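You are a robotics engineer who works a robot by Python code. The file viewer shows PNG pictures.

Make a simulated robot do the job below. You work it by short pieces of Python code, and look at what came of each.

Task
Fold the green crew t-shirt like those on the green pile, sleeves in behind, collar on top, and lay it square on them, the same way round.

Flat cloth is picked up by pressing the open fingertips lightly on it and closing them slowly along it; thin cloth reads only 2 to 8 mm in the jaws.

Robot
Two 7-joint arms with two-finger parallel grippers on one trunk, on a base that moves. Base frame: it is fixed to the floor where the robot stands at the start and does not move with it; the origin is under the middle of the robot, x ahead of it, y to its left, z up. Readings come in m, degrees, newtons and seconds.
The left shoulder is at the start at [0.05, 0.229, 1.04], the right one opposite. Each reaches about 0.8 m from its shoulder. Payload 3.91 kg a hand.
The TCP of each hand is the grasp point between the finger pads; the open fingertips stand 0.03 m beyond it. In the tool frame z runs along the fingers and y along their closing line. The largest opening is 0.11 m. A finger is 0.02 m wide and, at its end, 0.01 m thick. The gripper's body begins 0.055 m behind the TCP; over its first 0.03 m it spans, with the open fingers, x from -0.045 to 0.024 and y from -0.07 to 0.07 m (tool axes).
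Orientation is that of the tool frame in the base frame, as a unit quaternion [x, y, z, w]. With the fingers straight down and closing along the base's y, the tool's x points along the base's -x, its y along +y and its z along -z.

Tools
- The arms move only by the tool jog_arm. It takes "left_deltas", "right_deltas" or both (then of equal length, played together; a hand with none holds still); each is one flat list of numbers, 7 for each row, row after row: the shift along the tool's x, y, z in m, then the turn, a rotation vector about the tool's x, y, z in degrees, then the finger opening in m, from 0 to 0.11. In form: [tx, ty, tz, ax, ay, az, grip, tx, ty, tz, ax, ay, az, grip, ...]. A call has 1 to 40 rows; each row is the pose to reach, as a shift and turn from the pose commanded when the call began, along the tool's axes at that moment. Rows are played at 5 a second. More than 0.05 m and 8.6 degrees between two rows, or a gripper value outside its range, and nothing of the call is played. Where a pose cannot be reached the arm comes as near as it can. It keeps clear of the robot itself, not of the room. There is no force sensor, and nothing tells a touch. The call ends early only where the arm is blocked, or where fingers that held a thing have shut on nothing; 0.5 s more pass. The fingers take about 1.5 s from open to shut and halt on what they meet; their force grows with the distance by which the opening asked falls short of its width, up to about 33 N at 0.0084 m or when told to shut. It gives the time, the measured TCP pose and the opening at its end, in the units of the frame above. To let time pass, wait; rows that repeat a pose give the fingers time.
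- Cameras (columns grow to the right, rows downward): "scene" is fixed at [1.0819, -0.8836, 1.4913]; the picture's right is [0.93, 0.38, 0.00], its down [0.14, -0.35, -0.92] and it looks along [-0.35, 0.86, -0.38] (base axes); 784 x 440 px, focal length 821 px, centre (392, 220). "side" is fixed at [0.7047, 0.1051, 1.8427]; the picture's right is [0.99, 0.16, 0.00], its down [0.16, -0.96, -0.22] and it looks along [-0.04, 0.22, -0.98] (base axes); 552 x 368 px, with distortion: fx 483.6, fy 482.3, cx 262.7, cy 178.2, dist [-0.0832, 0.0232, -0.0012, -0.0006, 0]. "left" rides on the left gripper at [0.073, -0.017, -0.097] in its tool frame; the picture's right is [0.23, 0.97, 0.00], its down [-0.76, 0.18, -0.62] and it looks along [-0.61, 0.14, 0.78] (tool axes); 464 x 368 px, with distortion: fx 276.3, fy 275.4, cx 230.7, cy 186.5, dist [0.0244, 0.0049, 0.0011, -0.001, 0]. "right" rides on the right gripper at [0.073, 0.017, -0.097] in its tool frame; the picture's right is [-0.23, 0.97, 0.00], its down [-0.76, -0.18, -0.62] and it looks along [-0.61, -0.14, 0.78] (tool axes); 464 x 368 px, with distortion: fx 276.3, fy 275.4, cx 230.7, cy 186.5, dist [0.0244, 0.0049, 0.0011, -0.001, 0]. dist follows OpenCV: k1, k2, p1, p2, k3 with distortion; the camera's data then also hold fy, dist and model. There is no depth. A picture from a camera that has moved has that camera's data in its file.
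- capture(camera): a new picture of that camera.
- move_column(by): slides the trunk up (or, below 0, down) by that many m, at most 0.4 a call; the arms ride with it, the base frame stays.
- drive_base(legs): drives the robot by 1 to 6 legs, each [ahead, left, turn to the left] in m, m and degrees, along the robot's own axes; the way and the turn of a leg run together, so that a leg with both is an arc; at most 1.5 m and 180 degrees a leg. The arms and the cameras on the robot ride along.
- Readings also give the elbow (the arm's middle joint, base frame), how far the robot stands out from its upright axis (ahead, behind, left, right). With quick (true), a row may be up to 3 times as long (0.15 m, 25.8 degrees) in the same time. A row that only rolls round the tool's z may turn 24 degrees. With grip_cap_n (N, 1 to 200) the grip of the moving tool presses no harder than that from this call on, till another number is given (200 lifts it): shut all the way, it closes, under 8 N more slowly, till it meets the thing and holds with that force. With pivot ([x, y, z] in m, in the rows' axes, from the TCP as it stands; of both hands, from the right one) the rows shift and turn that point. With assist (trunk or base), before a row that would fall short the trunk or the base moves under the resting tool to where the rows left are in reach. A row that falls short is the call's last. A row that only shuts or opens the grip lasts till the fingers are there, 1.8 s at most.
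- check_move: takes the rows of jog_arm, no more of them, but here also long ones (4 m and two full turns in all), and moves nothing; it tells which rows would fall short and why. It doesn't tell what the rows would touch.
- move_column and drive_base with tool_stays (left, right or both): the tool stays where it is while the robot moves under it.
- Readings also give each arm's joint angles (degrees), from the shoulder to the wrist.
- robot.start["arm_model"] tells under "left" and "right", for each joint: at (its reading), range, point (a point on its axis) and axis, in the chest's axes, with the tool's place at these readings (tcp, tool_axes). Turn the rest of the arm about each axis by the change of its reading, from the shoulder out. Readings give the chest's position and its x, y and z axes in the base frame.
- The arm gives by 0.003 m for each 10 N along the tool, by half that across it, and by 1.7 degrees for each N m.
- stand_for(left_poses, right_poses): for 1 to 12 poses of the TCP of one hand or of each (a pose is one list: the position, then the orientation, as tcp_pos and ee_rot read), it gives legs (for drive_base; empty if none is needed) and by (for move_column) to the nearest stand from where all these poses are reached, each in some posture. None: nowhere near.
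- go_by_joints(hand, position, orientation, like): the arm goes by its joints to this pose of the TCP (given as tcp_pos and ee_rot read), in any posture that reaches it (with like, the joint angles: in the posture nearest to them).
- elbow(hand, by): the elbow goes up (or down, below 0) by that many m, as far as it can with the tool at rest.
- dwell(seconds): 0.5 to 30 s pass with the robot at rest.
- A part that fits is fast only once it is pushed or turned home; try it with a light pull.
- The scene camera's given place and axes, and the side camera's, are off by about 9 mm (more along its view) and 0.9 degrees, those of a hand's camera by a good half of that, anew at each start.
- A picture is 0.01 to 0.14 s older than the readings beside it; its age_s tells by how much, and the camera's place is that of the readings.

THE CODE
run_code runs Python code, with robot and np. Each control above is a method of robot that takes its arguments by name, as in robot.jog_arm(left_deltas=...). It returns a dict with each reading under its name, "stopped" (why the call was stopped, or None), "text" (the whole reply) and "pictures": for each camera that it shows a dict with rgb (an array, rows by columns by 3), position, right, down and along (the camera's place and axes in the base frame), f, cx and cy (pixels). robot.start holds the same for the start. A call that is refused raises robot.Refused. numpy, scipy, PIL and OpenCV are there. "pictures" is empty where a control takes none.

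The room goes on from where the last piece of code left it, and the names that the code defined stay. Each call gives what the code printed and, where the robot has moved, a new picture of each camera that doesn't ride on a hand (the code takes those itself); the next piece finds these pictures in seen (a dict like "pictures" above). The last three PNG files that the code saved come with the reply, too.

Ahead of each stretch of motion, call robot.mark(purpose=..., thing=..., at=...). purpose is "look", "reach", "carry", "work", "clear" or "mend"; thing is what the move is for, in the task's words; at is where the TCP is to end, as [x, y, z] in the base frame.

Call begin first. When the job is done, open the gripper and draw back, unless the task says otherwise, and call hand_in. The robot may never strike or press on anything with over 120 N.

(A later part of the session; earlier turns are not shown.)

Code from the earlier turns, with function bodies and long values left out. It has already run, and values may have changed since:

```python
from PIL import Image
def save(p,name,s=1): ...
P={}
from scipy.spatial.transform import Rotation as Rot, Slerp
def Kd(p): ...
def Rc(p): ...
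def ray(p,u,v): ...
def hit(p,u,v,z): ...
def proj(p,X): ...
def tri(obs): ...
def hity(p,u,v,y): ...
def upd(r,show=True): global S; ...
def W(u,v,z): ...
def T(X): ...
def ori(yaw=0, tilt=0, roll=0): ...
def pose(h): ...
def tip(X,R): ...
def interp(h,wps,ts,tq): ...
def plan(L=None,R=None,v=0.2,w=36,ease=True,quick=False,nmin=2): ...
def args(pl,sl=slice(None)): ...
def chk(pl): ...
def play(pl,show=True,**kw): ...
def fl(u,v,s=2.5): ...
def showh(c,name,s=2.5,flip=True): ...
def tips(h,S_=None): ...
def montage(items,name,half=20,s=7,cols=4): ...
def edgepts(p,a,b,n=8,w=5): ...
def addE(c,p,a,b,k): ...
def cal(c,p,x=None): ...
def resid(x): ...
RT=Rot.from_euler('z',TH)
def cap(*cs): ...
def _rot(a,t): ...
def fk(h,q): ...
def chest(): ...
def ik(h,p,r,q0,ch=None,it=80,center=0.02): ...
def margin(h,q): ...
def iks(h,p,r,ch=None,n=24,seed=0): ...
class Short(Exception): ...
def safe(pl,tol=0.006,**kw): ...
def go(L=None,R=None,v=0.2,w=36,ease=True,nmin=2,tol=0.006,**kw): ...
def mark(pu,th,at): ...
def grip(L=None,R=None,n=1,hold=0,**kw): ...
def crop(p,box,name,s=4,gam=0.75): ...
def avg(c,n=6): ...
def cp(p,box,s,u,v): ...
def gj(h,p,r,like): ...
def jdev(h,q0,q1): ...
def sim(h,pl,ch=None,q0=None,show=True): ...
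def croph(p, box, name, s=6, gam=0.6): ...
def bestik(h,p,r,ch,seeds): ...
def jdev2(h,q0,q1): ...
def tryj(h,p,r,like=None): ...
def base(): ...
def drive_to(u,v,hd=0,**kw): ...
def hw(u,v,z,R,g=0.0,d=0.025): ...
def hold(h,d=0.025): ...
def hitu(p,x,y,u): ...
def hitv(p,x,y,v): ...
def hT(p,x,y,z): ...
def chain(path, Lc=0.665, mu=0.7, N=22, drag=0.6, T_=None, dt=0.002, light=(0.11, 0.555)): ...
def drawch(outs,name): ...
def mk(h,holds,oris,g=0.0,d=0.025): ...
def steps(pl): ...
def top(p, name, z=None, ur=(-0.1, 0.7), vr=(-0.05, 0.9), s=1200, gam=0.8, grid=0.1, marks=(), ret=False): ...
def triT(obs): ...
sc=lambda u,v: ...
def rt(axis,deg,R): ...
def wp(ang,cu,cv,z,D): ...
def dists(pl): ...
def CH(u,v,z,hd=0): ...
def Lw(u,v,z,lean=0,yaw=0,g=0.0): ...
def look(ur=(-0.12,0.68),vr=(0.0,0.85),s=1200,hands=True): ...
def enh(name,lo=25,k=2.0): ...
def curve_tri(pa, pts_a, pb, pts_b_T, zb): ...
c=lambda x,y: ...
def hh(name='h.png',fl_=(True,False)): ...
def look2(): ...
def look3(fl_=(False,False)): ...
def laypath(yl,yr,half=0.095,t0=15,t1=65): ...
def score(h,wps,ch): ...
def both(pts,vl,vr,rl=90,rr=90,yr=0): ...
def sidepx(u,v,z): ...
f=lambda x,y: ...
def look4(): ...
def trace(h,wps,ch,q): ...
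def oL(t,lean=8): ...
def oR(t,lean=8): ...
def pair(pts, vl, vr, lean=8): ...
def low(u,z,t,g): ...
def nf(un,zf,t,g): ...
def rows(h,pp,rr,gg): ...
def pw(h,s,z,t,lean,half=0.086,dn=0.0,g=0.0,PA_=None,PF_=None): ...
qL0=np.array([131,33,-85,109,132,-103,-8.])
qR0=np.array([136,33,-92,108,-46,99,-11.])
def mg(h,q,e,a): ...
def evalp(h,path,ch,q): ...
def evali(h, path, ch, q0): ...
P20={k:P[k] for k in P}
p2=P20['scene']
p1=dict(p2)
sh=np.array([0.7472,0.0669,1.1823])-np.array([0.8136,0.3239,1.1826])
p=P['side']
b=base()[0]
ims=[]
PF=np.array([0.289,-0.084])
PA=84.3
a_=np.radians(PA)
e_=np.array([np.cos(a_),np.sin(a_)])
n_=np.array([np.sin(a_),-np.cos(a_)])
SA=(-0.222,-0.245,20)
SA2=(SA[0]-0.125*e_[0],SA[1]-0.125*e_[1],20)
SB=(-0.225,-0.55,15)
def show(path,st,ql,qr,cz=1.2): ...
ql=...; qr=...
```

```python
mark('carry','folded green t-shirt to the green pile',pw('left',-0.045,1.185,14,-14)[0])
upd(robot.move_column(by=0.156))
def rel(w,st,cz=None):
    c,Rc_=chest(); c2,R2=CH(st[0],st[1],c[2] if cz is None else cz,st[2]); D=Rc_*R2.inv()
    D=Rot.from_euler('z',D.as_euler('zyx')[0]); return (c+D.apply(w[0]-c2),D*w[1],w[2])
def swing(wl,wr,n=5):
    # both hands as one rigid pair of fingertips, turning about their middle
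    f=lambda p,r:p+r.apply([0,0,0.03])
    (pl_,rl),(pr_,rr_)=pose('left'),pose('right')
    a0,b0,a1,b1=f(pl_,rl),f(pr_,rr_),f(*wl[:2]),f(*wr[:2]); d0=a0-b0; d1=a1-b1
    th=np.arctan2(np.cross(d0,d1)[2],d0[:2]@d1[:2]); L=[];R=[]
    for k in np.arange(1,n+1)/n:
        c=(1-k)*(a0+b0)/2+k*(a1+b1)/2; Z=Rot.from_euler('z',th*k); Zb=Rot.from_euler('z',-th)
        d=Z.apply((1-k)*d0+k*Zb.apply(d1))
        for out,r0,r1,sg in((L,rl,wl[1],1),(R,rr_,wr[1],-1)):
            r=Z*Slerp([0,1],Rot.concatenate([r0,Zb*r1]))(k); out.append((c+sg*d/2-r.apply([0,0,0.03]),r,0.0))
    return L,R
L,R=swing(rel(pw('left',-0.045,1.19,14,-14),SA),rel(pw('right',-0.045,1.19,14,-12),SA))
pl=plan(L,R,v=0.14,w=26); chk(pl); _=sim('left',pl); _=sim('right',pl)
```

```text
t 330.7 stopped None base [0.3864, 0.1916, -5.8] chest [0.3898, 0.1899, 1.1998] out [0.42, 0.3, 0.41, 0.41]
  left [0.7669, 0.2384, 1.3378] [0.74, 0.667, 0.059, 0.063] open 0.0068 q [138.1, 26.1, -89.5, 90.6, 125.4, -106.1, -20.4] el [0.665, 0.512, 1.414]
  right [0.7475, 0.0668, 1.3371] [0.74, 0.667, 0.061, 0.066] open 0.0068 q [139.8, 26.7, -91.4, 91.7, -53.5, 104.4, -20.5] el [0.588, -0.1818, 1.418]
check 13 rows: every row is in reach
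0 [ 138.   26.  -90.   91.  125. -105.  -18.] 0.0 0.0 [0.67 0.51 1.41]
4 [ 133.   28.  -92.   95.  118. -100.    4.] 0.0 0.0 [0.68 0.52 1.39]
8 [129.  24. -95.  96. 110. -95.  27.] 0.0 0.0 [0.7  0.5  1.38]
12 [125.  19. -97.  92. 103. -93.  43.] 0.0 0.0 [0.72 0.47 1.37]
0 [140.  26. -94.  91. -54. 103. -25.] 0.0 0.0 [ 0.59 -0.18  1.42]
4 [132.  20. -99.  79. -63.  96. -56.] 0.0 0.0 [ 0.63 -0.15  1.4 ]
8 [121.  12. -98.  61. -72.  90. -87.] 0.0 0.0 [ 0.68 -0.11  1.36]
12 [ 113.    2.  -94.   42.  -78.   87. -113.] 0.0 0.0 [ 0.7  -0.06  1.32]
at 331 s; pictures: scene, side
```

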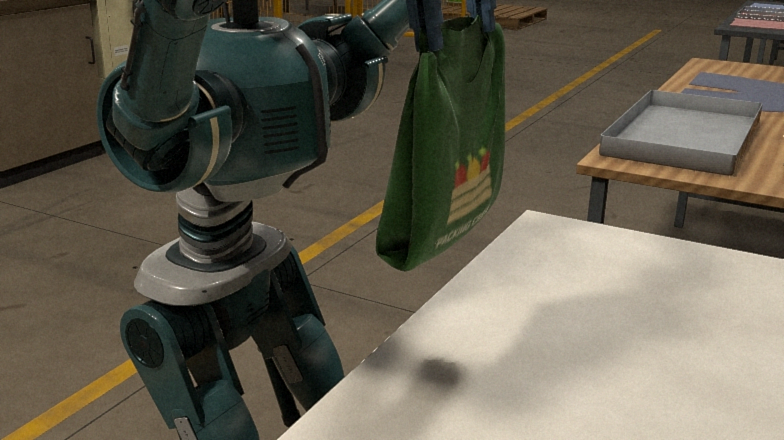

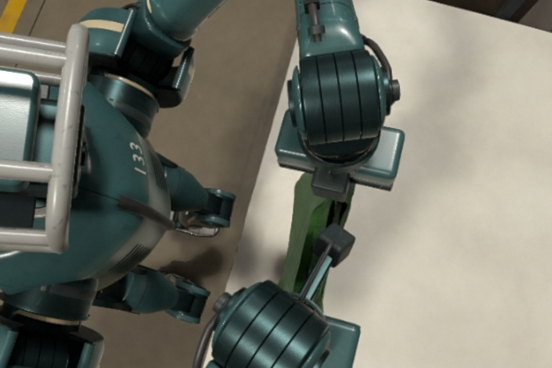

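```python
safe(pl,0.012)
drive_to(*SA)
print(hold('left',.03),hold('right',.03))
cap('left','right','scene','side'); hh(fl_=(False,False)); crop(avg('scene',4),(380,100,680,440),'sc.png',3,0.55); P21={k:P[k] for k in P}
```

```text
t 334.0 stopped None base [0.3864, 0.1916, -5.8] chest [0.3896, 0.1899, 1.1993] out [0.65, 0.3, 0.37, 0.3]
  left [0.8604, 0.1942, 1.2189] [0.281, 0.944, 0.083, 0.149] open 0.0065 q [133.4, 16.8, -108.3, 91.6, 111.3, -85.2, 40.6] el [0.6921, 0.4621, 1.4021]
  right [1.0066, 0.1042, 1.2187] [0.281, 0.946, 0.088, 0.134] open 0.0068 q [112.5, 2.5, -93.8, 42.2, -78.4, 87.2, -112.1] el [0.7031, -0.065, 1.3172]
  err left [0.0001 0.0004 0.0007] 0.1 T [0.2227 0.2175 1.2189]
  err right [-0.0012  0.0007  0.0002] 0.2 T [0.3772 0.1426 1.2187]
   ["left joints allow a turn about the tool's z of: [210.0, -150.0]", "right joints allow a turn about the tool's z of: [290.0, -60.0]"]
t 338.6 stopped None base [0.3727, -0.2226, 14.3] chest [0.3725, -0.2224, 1.1995] out [0.65, 0.3, 0.37, 0.3]
  left [0.813, -0.0566, 1.2194] [0.113, 0.979, 0.108, 0.133] open 0.0065 q [133.4, 16.9, -108.3, 91.6, 111.3, -85.2, 40.5] el [0.5631, 0.1361, 1.4021]
  right [0.9818, -0.0918, 1.2196] [0.109, 0.981, 0.11, 0.116] open 0.0068 q [112.6, 2.4, -93.7, 41.8, -78.3, 87.3, -112.6] el [0.7541, -0.3551, 1.317]
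base now (array([-0.2212, -0.2457,  1.1995]), np.float64(20.04138120821709))
[ 0.2085 -0.0305  1.1912] [ 0.379  -0.0485  1.1911]
at 339 s; pictures: scene, side, h.png, sc.png
```

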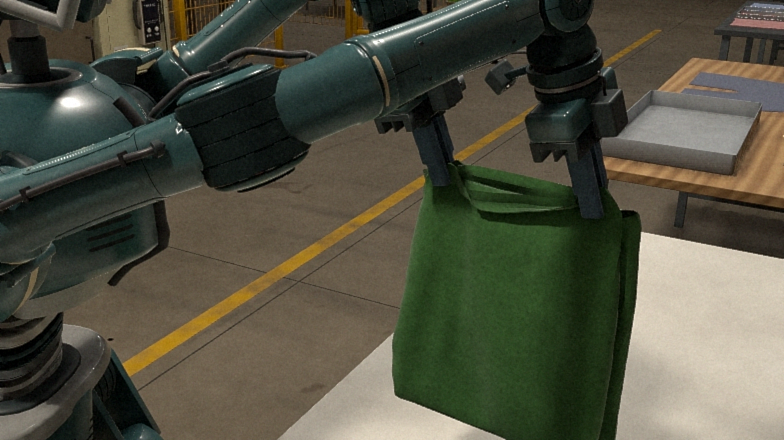

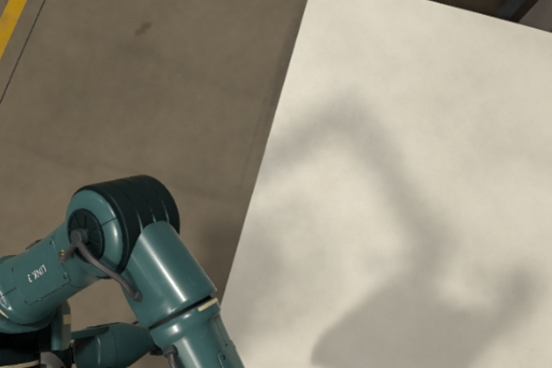

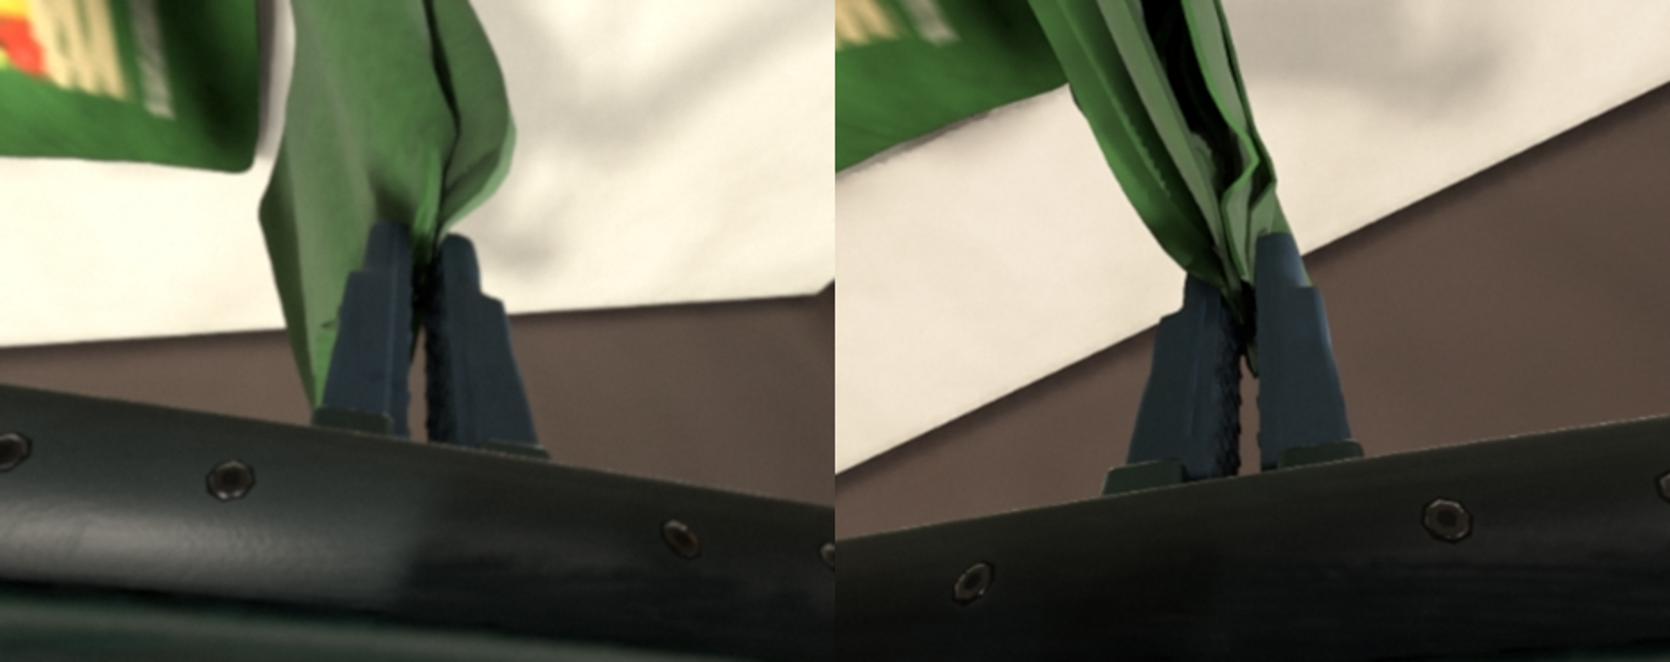

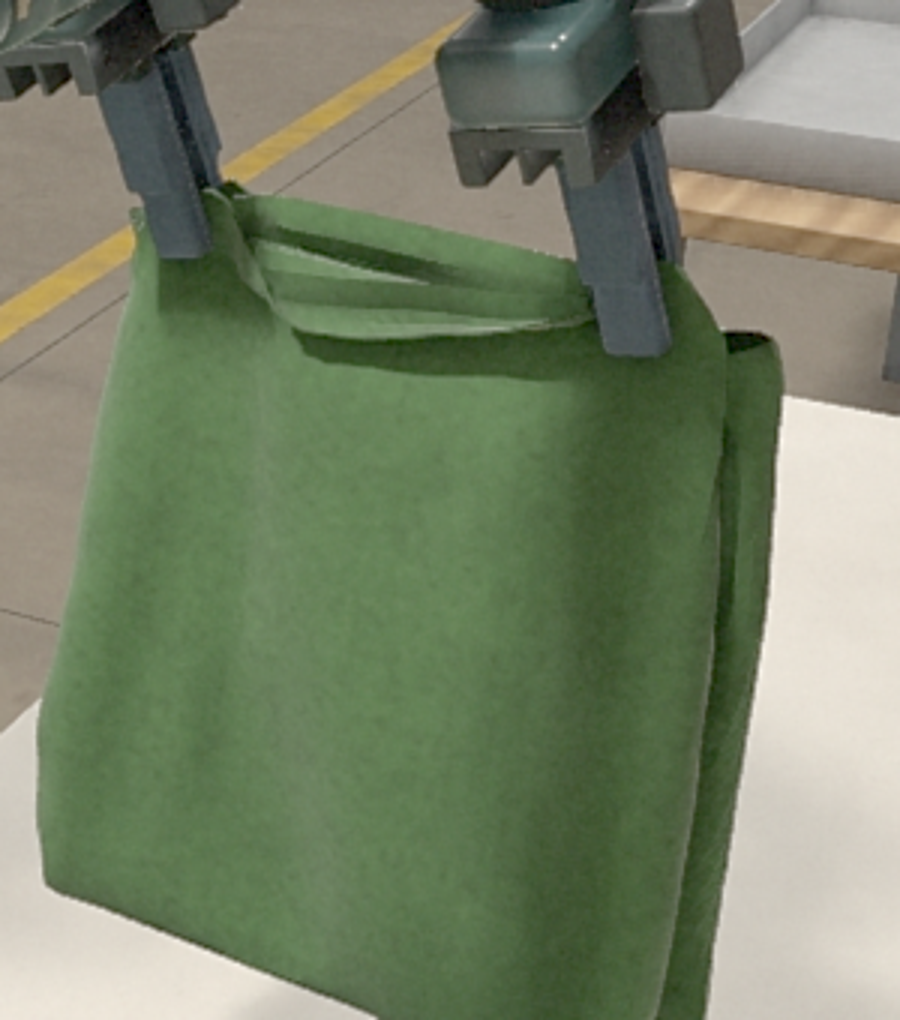

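```python
top(P['left'],'t.png',0.866,(0.2,0.5),(-0.35,0.05),s=2400,gam=0.7,grid=0.05)
top(P['right'],'t2.png',0.866,(0.2,0.5),(-0.35,0.05),s=2400,gam=0.7,grid=0.05)
a=np.vstack([np.array(Image.open(f)) for f in('t.png','t2.png')]); Image.fromarray(a).save('t.png')
print('text end',triT([(P['left'],160/1.8,118/1.8),(P['right'],110/1.8,42/1.8)]))
p=P['scene']
for v in(-0.06,-0.08): print(v,'near bottom',hitv(p,396,396,v).round(3),'bottom mid',hitv(p,503,439,v-0.015).round(3),'near side',hitv(p,393,340,v).round(3),'far side hem',hitv(p,600,439,v-0.025).round(3),'far side collar',hitv(p,616,439,v+0.02).round(3))
print('R tip',hitv(p,592,218,-0.06).round(3),'L tip',hitv(p,441,186,-0.042).round(3))
# silhouette of the packet's hem-side corner in the left camera
print([hitu(P['left'],260/1.8,212/1.8,u).round(3) for u in(0.16,0.2,0.3,0.41)])
```

```text
text end (array([ 0.3664, -0.1694,  0.0718]), [array([-1.9,  0.4]), array([ 1.7, -1.3])])
-0.06 near bottom [ 0.165 -0.06   0.907] bottom mid [ 0.312 -0.075  0.907] near side [ 0.159 -0.06   0.985] far side hem [ 0.421 -0.085  0.954] far side collar [ 0.43  -0.04   0.927]
-0.08 near bottom [ 0.175 -0.08   0.923] bottom mid [ 0.318 -0.095  0.922] near side [ 0.17  -0.08   0.998] far side hem [ 0.425 -0.105  0.968] far side collar [ 0.434 -0.06   0.942]
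R tip [ 0.38  -0.06   1.189] L tip [ 0.206 -0.042  1.185]
[array([ 0.16 , -0.069,  1.227]), array([ 0.2  , -0.073,  1.181]), array([ 0.3  , -0.083,  1.065]), array([ 0.41 , -0.095,  0.938])]
at 339 s; pictures: t2.png, t.png
```

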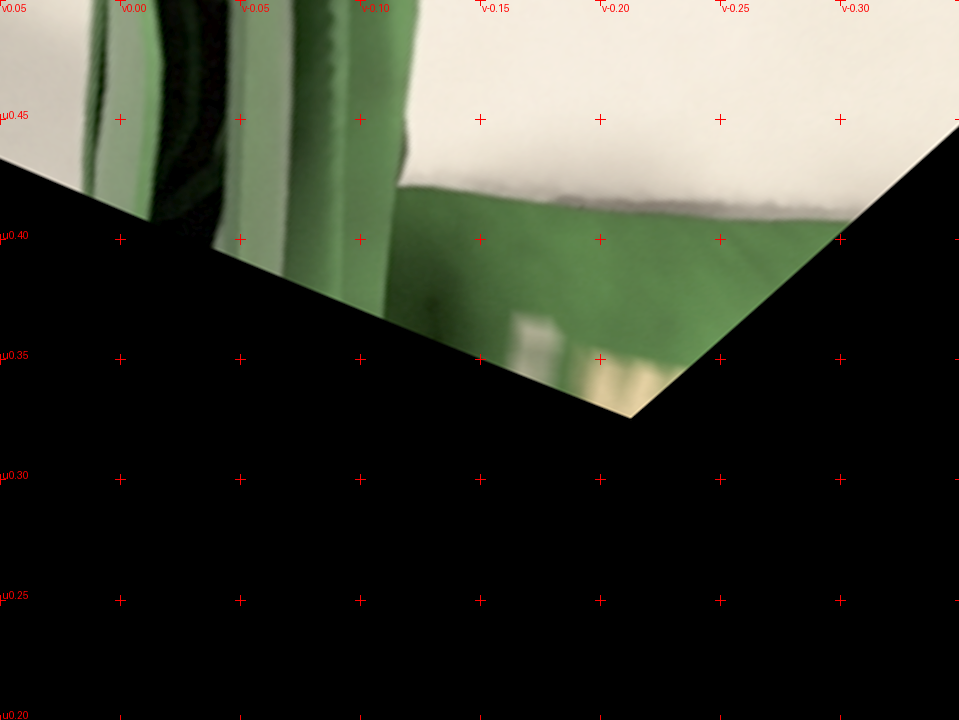

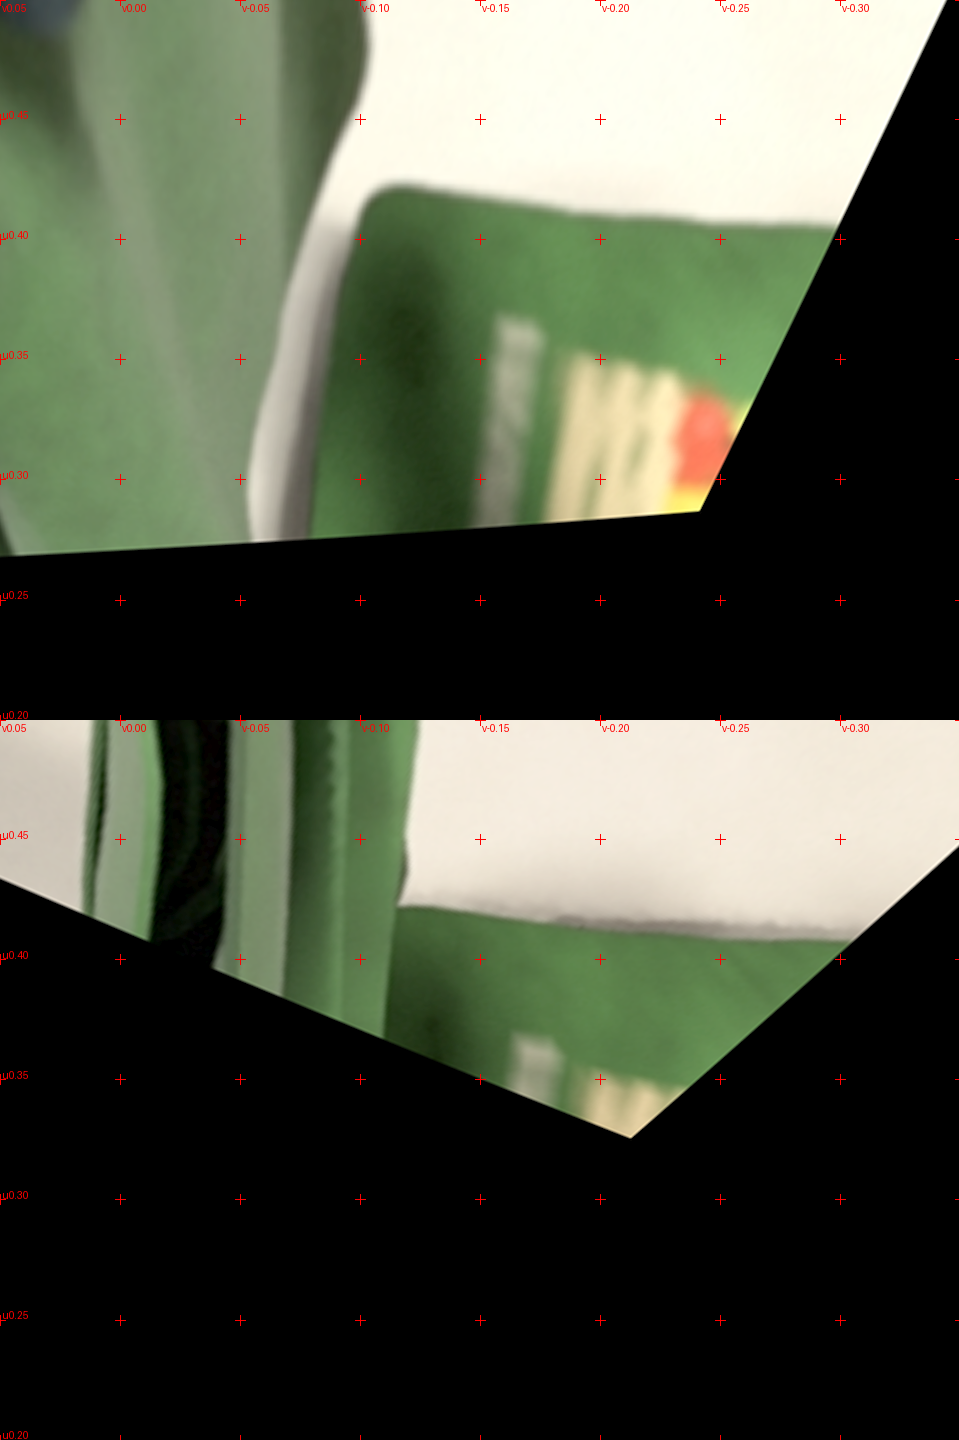

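```python
def lay(path,g=0.0,dn=0.0):
    gs=g if hasattr(g,'__len__') else [g]*len(path)
    return [pw('left',s,z,t,ll,dn=dn,g=q) for (s,z,t,ll,lr),q in zip(path,gs)],[pw('right',s,z,t,lr,dn=dn,g=q) for (s,z,t,ll,lr),q in zip(path,gs)]
L,R=lay([(-0.034,1.16,15,-14,-12),(-0.022,1.132,17,-14,-12)],dn=-0.001)
mark('carry','folded green t-shirt onto the green pile',pw('left',0.285,0.90,48,-15)[0])
go(L,R,v=0.06,tol=0.012)
cap('left','right'); P22={k:P[k] for k in P}; hh('h0.png',fl_=(False,False))
b,_=base(); drive_to(b[0]-0.105*e_[0],b[1]-0.105*e_[1],20)
print(hold('left',.03),hold('right',.03))
cap('left','right','scene'); hh(fl_=(False,False)); crop(avg('scene',4),(380,140,720,440),'sc.png',3,0.55); P23={k:P[k] for k in P}
```

```text
t 341.1 stopped None base [0.3727, -0.2228, 14.3] chest [0.3726, -0.2234, 1.1998] out [0.64, 0.3, 0.34, 0.35]
  left [0.8065, -0.0813, 1.1594] [0.115, 0.975, 0.137, 0.135] open 0.0065 q [130.7, 12.4, -111.8, 97.7, 106.6, -79.9, 49.5] el [0.5829, 0.1169, 1.394]
  right [0.9758, -0.1159, 1.16] [0.113, 0.977, 0.134, 0.118] open 0.0068 q [108.1, 14.1, -95.1, 62.3, -81.5, 78.3, -103.8] el [0.773, -0.415, 1.293]
  err left [-0.0001 -0.0008 -0.0004] 0.4 T [ 0.1966 -0.062   1.1594]
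  err right [-0.0003 -0.001  -0.0001] 0.2 T [ 0.3685 -0.0795  1.16  ]
   ["left joints allow a turn about the tool's z of: [220.0, -140.0]", "right joints allow a turn about the tool's z of: [280.0, -60.0]"]
t 343.5 stopped None base [0.3522, -0.3222, 14.2] chest [0.352, -0.3254, 1.1995] out [0.64, 0.3, 0.34, 0.35]
  left [0.7866, -0.1841, 1.1597] [0.117, 0.975, 0.134, 0.135] open 0.0065 q [130.6, 12.5, -111.6, 97.6, 106.7, -79.9, 49.3] el [0.563, 0.015, 1.393]
  right [0.956, -0.2184, 1.16] [0.115, 0.977, 0.135, 0.118] open 0.0068 q [108.1, 14.1, -95.0, 62.2, -81.5, 78.3, -103.7] el [0.753, -0.5179, 1.2929]
base now (array([-0.2313, -0.3502,  1.1995]), np.float64(19.959405547259344))
[ 0.1951 -0.1585  1.1319] [ 0.3661 -0.1756  1.1319]
at 344 s; pictures: scene, side, h0.png, h.png, sc.png
```

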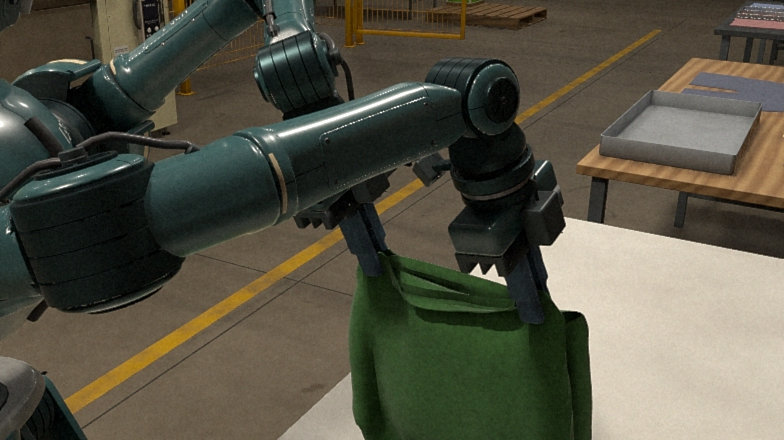

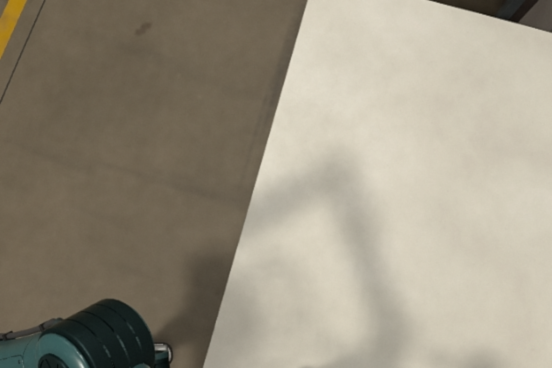

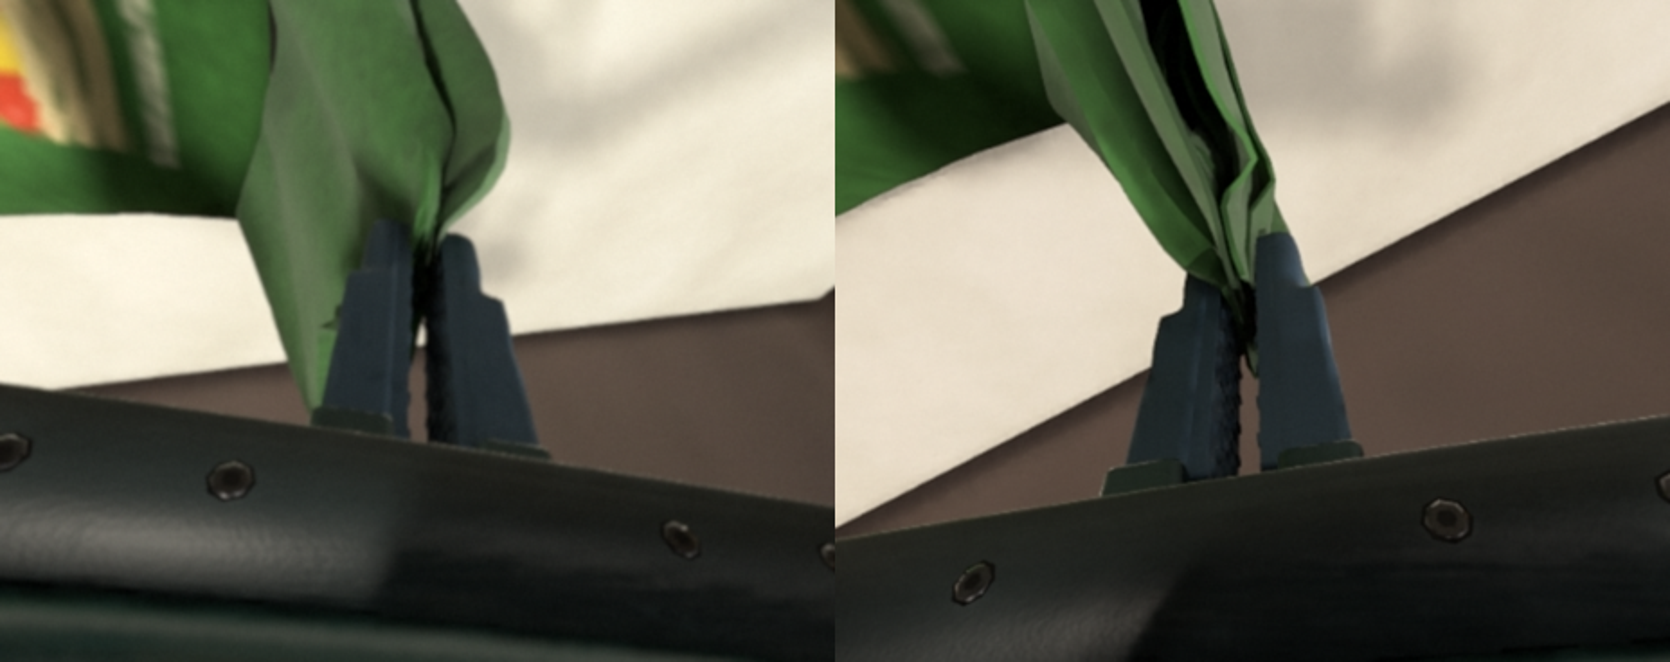

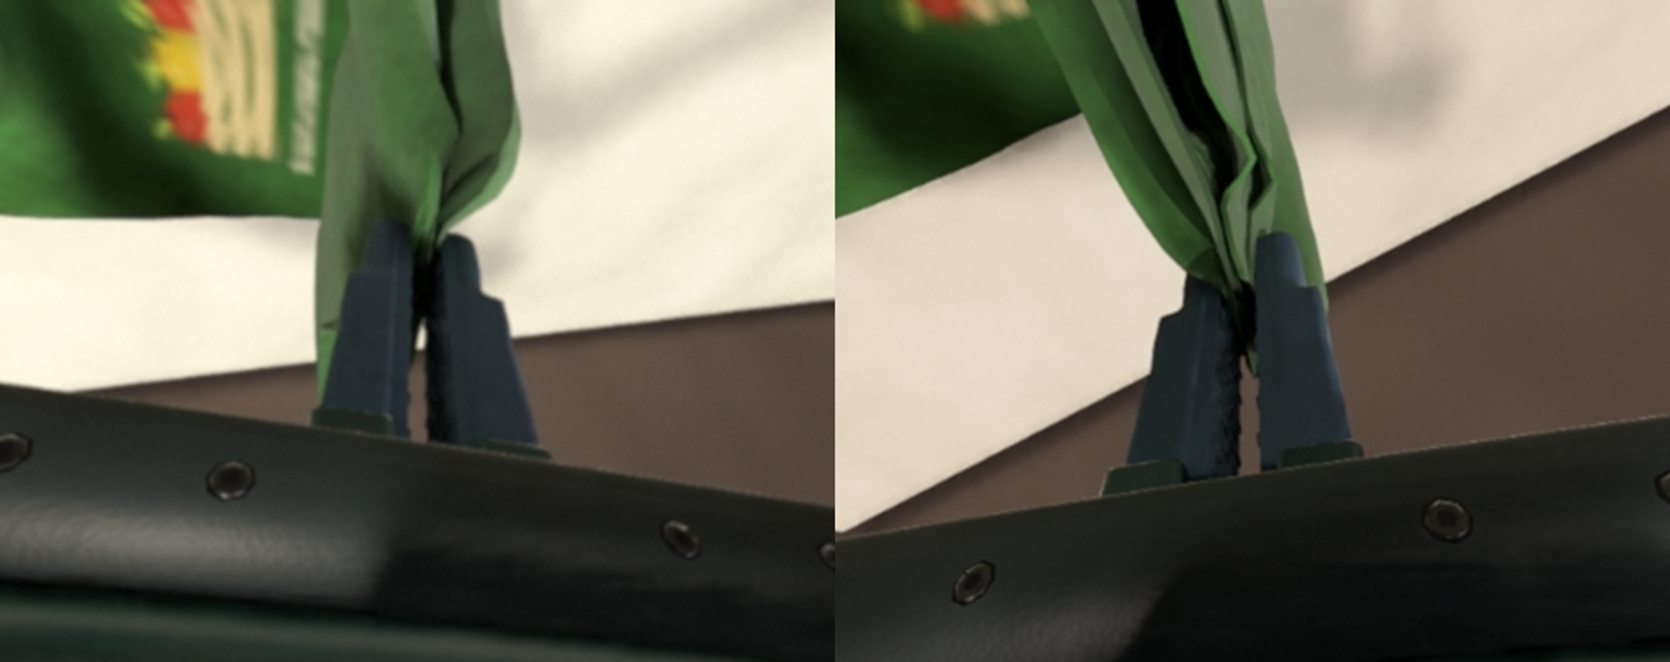

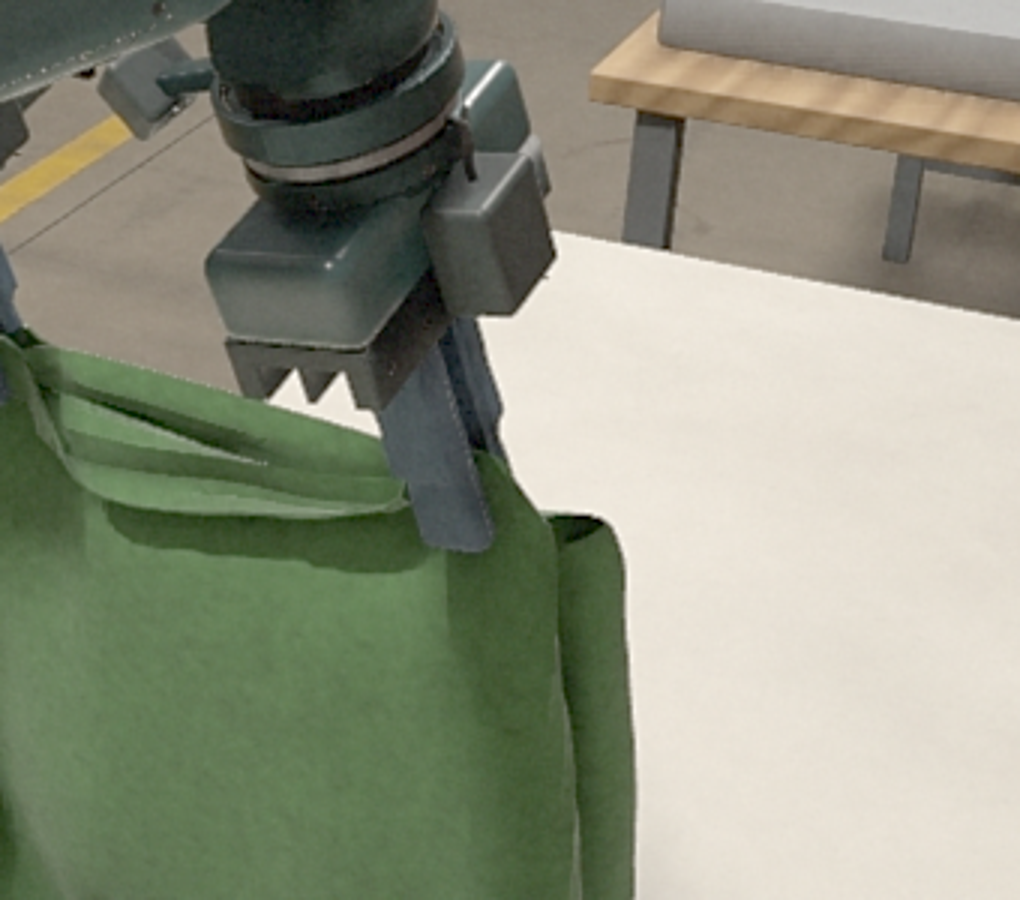

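```python
def sdn(X):
    d=np.array(X)[:2]-PF; return np.array([-(d@e_),d@n_,X[2]]).round(3)
def hitn(p,x,y,nn):
    r=RT.inv().apply(ray(p,x,y)); o=T(p['position']); k=(nn-(o[:2]-PF)@n_)/(r[:2]@n_); return sdn(o+r*k)
for nm,Q,pts in(('touch',P22,[(272,40),(262,130),(238,212),(270,310)]),('lean',P23,[(348,5),(333,80),(325,170),(317,260),(316,350)])):
    print(nm,sdn(T(Q['left']['position'])))
    for x,y in pts: print('  ',(x,y),[hitn(Q['left'],x/1.8,y/1.8,nn) for nn in(-0.12,0.0,0.125)], sdn(hT(Q['left'],x/1.8,y/1.8,0.88)))
a=avg('left',4); crop(a,(80,0,320,240),'a.png',4,0.5)
top(a,'t.png',0.868,(0.2,0.5),(-0.40,0.0),s=2400,gam=0.6,grid=0.05)
```

```text
touch [ 0.026 -0.184  1.226]
   (272, 40) [array([ 0.015, -0.12 ,  1.088]), array([-0.007, -0.   ,  0.828]), array([-0.029,  0.125,  0.557])] [-0.003 -0.024  0.88 ]
   (262, 130) [array([ 0.02 , -0.12 ,  1.127]), array([ 0.009, -0.   ,  0.941]), array([-0.003,  0.125,  0.747])] [0.005 0.039 0.88 ]
   (238, 212) [array([ 0.026, -0.12 ,  1.153]), array([ 0.026, -0.   ,  1.015]), array([0.026, 0.125, 0.871])] [0.026 0.117 0.88 ]
   (270, 310) [array([ 0.022, -0.12 ,  1.176]), array([ 0.016, -0.   ,  1.08 ]), array([0.009, 0.125, 0.981])] [0.001 0.252 0.88 ]
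lean [ 0.131 -0.183  1.226]
   (348, 5) [array([ 0.096, -0.12 ,  1.062]), array([0.029, 0.   , 0.751]), array([-0.04 ,  0.125,  0.428])] [ 0.057 -0.05   0.88 ]
   (333, 80) [array([ 0.107, -0.12 ,  1.105]), array([0.061, 0.   , 0.876]), array([0.014, 0.125, 0.637])] [ 0.062 -0.002  0.88 ]
   (325, 170) [array([ 0.114, -0.12 ,  1.14 ]), array([0.081, 0.   , 0.978]), array([0.048, 0.125, 0.808])] [0.062 0.072 0.88 ]
   (317, 260) [array([ 0.119, -0.12 ,  1.165]), array([ 0.096, -0.   ,  1.05 ]), array([0.072, 0.125, 0.93 ])] [0.062 0.177 0.88 ]
   (316, 350) [array([ 0.121, -0.12 ,  1.184]), array([ 0.103, -0.   ,  1.104]), array([0.085, 0.125, 1.021])] [0.053 0.336 0.88 ]
at 344 s; pictures: a.png, t.png
```

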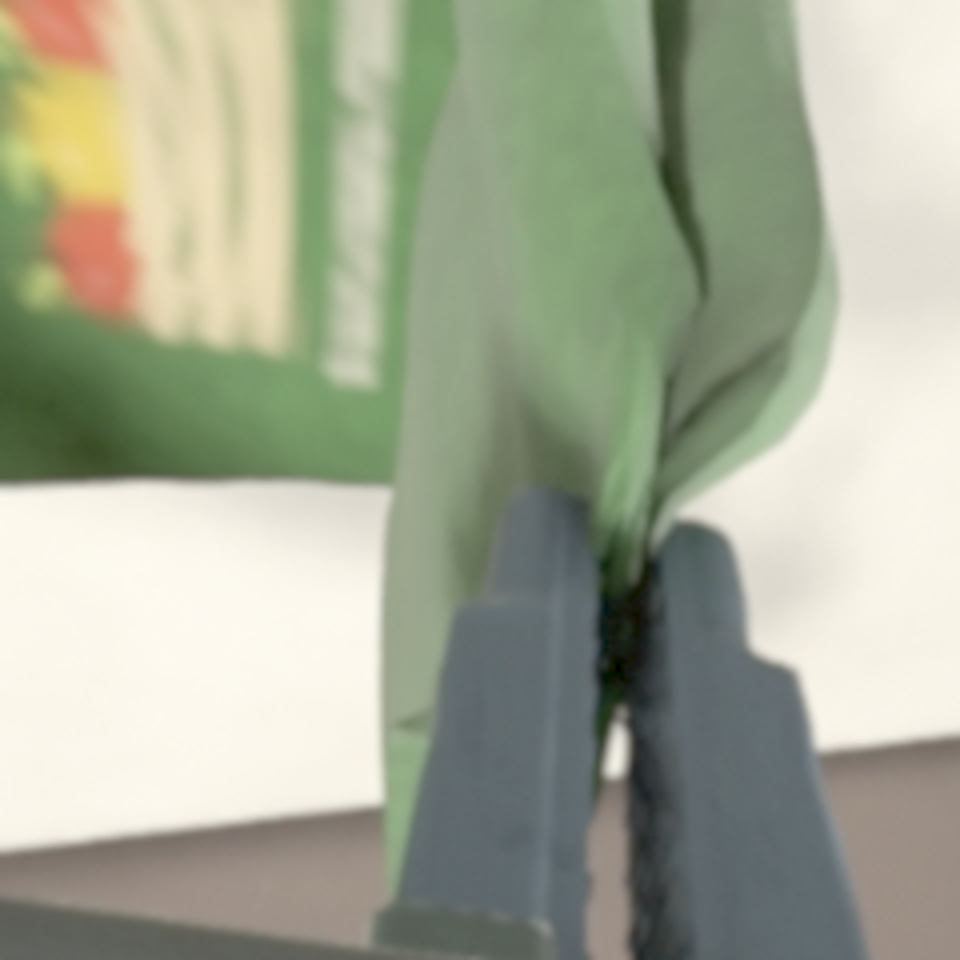

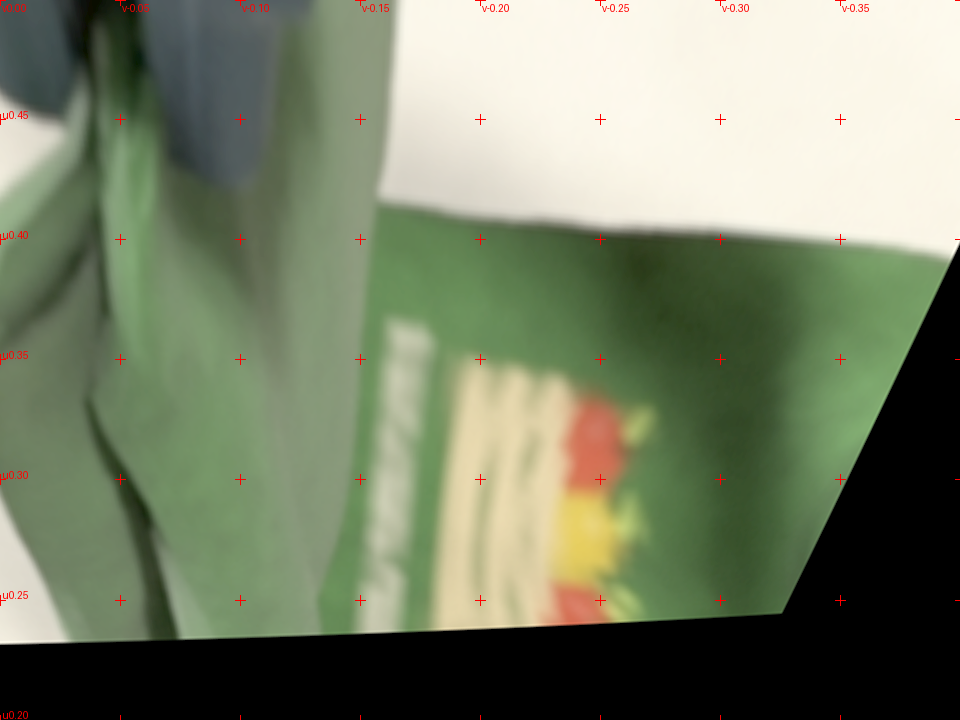

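```python
p=P['scene']
for nn in(0.125,0.135): print('far collar edge',nn,[hitn(p,x,y,nn) for x,y in((588,330),(591,385),(592,438))])
for nn in(-0.11,-0.125): print('near edge',nn,[hitn(p,x,y,nn) for x,y in((355,280),(350,340),(352,400),(361,438))])
p=P21['scene']
for nn in(0.125,0.135): print('hang far collar edge',nn,[hitn(p,x,y,nn) for x,y in((641,225),(633,330),(616,438))])
for nn in(-0.11,-0.125): print('hang near edge',nn,[hitn(p,x,y,nn) for x,y in((424,180),(408,260),(393,340),(396,396))])
for Q in(P22,P23):
    print(sdn(T(Q['right']['position'])))
    for x,y in([(1222,5),(1275,180),(1312,290)] if Q is P22 else [(1265,5),(1295,150),(1327,300)]): print('   ',[hitn(Q['right'],(x-835)/1.8,y/1.8,nn) for nn in(0.06,0.10,0.13)])
```

```text
far collar edge 0.125 [array([0.051, 0.125, 1.112]), array([0.021, 0.125, 1.036]), array([-0.006,  0.125,  0.956])]
far collar edge 0.135 [array([0.083, 0.135, 1.13 ]), array([0.053, 0.135, 1.057]), array([0.028, 0.135, 0.981])]
near edge -0.11 [array([ 0.097, -0.11 ,  1.115]), array([ 0.106, -0.11 ,  1.048]), array([ 0.102, -0.11 ,  0.971]), array([ 0.085, -0.11 ,  0.91 ])]
near edge -0.125 [array([ 0.076, -0.125,  1.102]), array([ 0.085, -0.125,  1.033]), array([ 0.082, -0.125,  0.954]), array([ 0.064, -0.125,  0.891])]
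hang far collar edge 0.125 [array([-0.078,  0.125,  1.175]), array([-0.106,  0.125,  1.04 ]), array([-0.101,  0.125,  0.897])]
hang far collar edge 0.135 [array([-0.041,  0.135,  1.19 ]), array([-0.068,  0.135,  1.061]), array([-0.063,  0.135,  0.925])]
hang near edge -0.11 [array([-0.035, -0.11 ,  1.187]), array([-0.006, -0.11 ,  1.099]), array([ 0.022, -0.11 ,  1.008]), array([ 0.013, -0.11 ,  0.927])]
hang near edge -0.125 [array([-0.06 , -0.125,  1.177]), array([-0.03 , -0.125,  1.086]), array([-0.001, -0.125,  0.992]), array([-0.011, -0.125,  0.908])]
[-0.006 -0.011  1.238]
    [array([-0.059,  0.06 ,  1.012]), array([-0.089,  0.1  ,  0.884]), array([-0.111,  0.13 ,  0.788])]
    [array([-0.033,  0.06 ,  1.135]), array([-0.048,  0.1  ,  1.078]), array([-0.059,  0.13 ,  1.034])]
    [array([-0.025,  0.06 ,  1.173]), array([-0.036,  0.1  ,  1.137]), array([-0.044,  0.13 ,  1.11 ])]
[ 0.099 -0.01   1.237]
    [array([0.034, 0.06 , 1.031]), array([-0.003,  0.1  ,  0.913]), array([-0.031,  0.13 ,  0.824])]
    [array([0.063, 0.06 , 1.128]), array([0.043, 0.1  , 1.065]), array([0.028, 0.13 , 1.018])]
    [array([0.079, 0.06 , 1.178]), array([0.067, 0.1  , 1.144]), array([0.058, 0.13 , 1.118])]
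at 344 s; pictures: none, as the robot has not moved
```

```python
def PW(s,nn,z):
    X=PF-e_*s+n_*nn; return W(X[0],X[1],z)
for s,nn,z in[(0,-0.135,0.87),(0,-0.125,0.90),(-0.01,-0.125,0.92),(0.05,-0.125,0.89),(0,0.13,0.91),(-0.04,-0.125,0.87)]:
    print((s,nn,z),proj(P['scene'],PW(s,nn,z)).round(0),proj(P['side'],PW(s,nn,z)).round(0),proj(P['left'],PW(s,nn,z)).round(0),proj(P['right'],PW(s,nn,z)).round(0))
crop(avg('scene',6),(300,240,640,440),'sc.png',4,0.5)
crop(avg('right',4),(100,0,340,240),'a.png',4,0.5)
```

```text
(0, -0.135, 0.87) [[384. 423.]] [[276. 395.]] [[260. -95.]] [[  70. -749.]]
(0, -0.125, 0.9) [[391. 406.]] [[281. 400.]] [[266. -70.]] [[  90. -760.]]
(-0.01, -0.125, 0.92) [[396. 388.]] [[284. 397.]] [[283. -60.]] [[ 118. -886.]]
(0.05, -0.125, 0.89) [[368. 433.]] [[272. 425.]] [[212. -87.]] [[ -31. -671.]]
(0, 0.13, 0.91) [[590. 478.]] [[412. 451.]] [[218. 137.]] [[241.  32.]]
(-0.04, -0.125, 0.87) [[408. 410.]] [[288. 377.]] [[292. -71.]] [[ 175. -682.]]
at 344 s; pictures: sc.png, a.png
```

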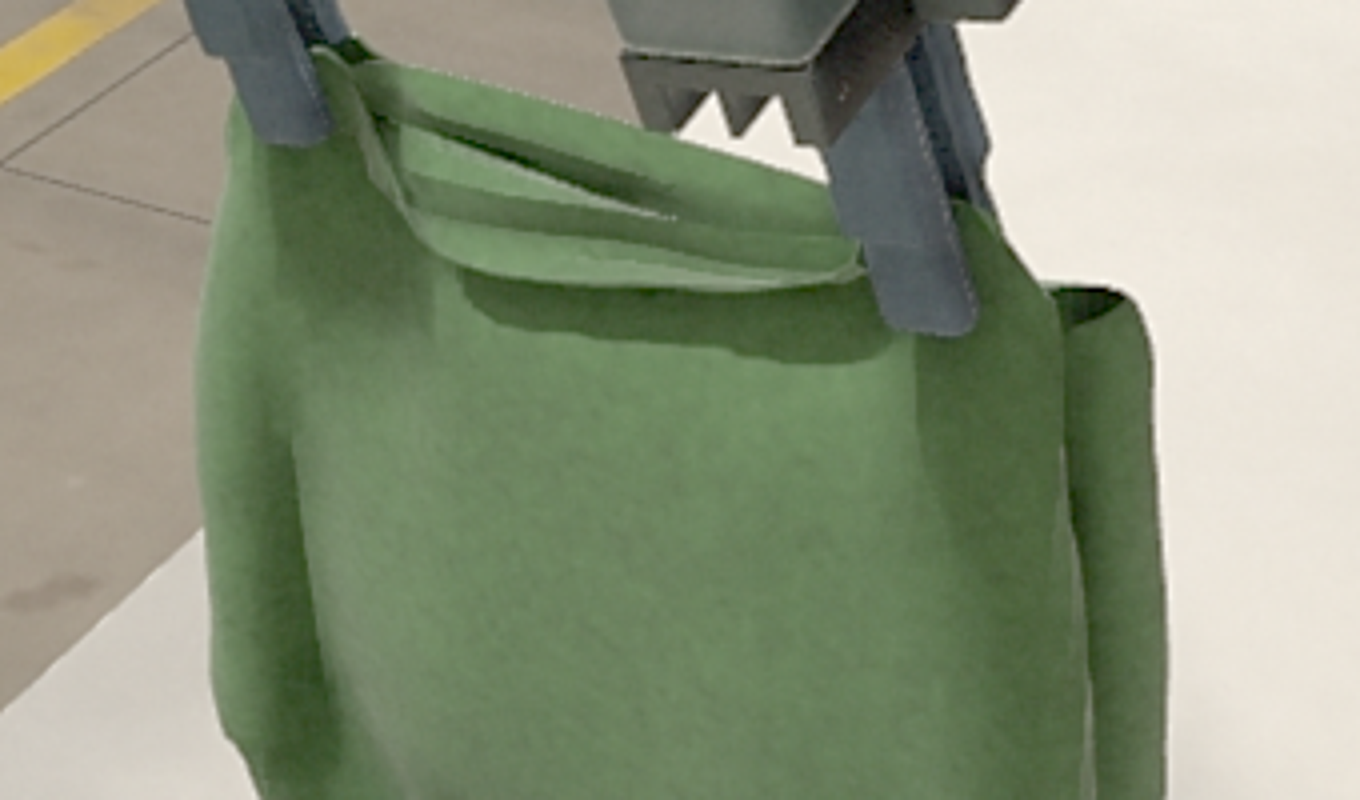

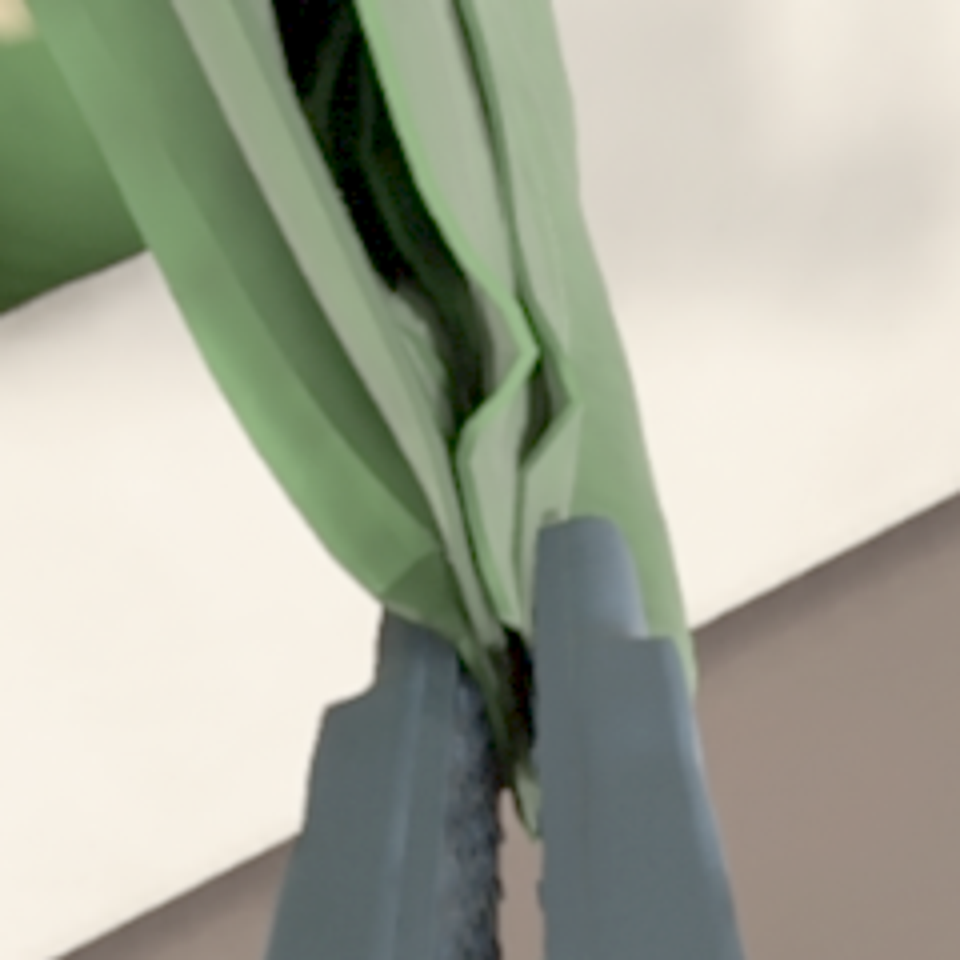

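```python
mark('mend','folded green t-shirt: fold back to the end of the pile',pw('left',-0.05,1.10,17,-14)[0])
L,R=lay([(0.062,1.165,15,-14,-12)],dn=-0.001)
go(L,R,v=0.06,tol=0.012)
b,_=base(); drive_to(b[0]+0.118*e_[0],b[1]+0.118*e_[1],20)
print(sdn(hold('left',.03)),sdn(hold('right',.03)))
L,R=lay([(-0.056,1.13,16,-14,-12),(-0.045,1.102,17,-14,-12)],dn=-0.001)
go(L,R,v=0.06,tol=0.012)
cap('left','right','scene'); hh(fl_=(False,False)); crop(avg('scene',4),(330,200,680,440),'sc.png',3.5,0.55); P24={k:P[k] for k in P}
```

```text
t 346.0 stopped None base [0.3522, -0.3224, 14.2] chest [0.3519, -0.3256, 1.1995] out [0.65, 0.3, 0.37, 0.31]
  left [0.79, -0.1617, 1.1927] [0.115, 0.978, 0.116, 0.133] open 0.0065 q [131.8, 17.0, -109.5, 95.3, 108.8, -82.9, 43.7] el [0.549, 0.035, 1.3959]
  right [0.9605, -0.1969, 1.1932] [0.112, 0.98, 0.118, 0.118] open 0.0068 q [110.3, 5.9, -94.0, 49.1, -79.9, 83.7, -108.8] el [0.7419, -0.4749, 1.306]
  err left [-0.0001  0.0002 -0.0004] 0.2 T [ 0.1882 -0.1436  1.1927]
  err right [ 0.0008 -0.0006 -0.0001] 0.2 T [ 0.3613 -0.1616  1.1932]
   ["left joints allow a turn about the tool's z of: [220.0, -150.0]", "right joints allow a turn about the tool's z of: [280.0, -60.0]"]
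t 348.3 stopped None base [0.3742, -0.2085, 14.4] chest [0.3743, -0.2087, 1.1998] out [0.65, 0.3, 0.37, 0.31]
  left [0.8119, -0.0446, 1.1931] [0.114, 0.978, 0.116, 0.133] open 0.0065 q [131.8, 17.0, -109.5, 95.3, 108.8, -82.9, 43.7] el [0.5702, 0.1519, 1.396]
  right [0.9821, -0.0786, 1.1934] [0.111, 0.98, 0.118, 0.118] open 0.0068 q [110.3, 5.8, -94.0, 49.1, -79.9, 83.7, -108.7] el [0.765, -0.3579, 1.3061]
base now (array([-0.2208, -0.2319,  1.1998]), np.float64(20.048349368645194))
[-0.057 -0.089  1.165] [-0.058  0.084  1.165]
t 351.4 stopped None base [0.3743, -0.2082, 14.4] chest [0.3743, -0.2087, 1.1994] out [0.64, 0.3, 0.34, 0.35]
  left [0.811, -0.0581, 1.1295] [0.116, 0.975, 0.133, 0.134] open 0.0065 q [127.6, 13.6, -113.3, 99.9, 103.0, -77.5, 51.1] el [0.592, 0.14, 1.3789]
  right [0.9798, -0.0929, 1.1298] [0.113, 0.978, 0.134, 0.116] open 0.0068 q [105.2, 13.3, -95.8, 62.4, -83.2, 75.8, -103.0] el [0.7792, -0.3952, 1.2779]
  err left [-0.0001 -0.0001 -0.0003] 0.1 T [ 0.1987 -0.0385  1.1295]
  err right [-0.0009 -0.0006 -0.0003] 0.3 T [ 0.3702 -0.0562  1.1298]
   ["left joints allow a turn about the tool's z of: [220.0, -140.0]", "right joints allow a turn about the tool's z of: [280.0, -70.0]"]
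at 352 s; pictures: scene, side, h.png, sc.png
```

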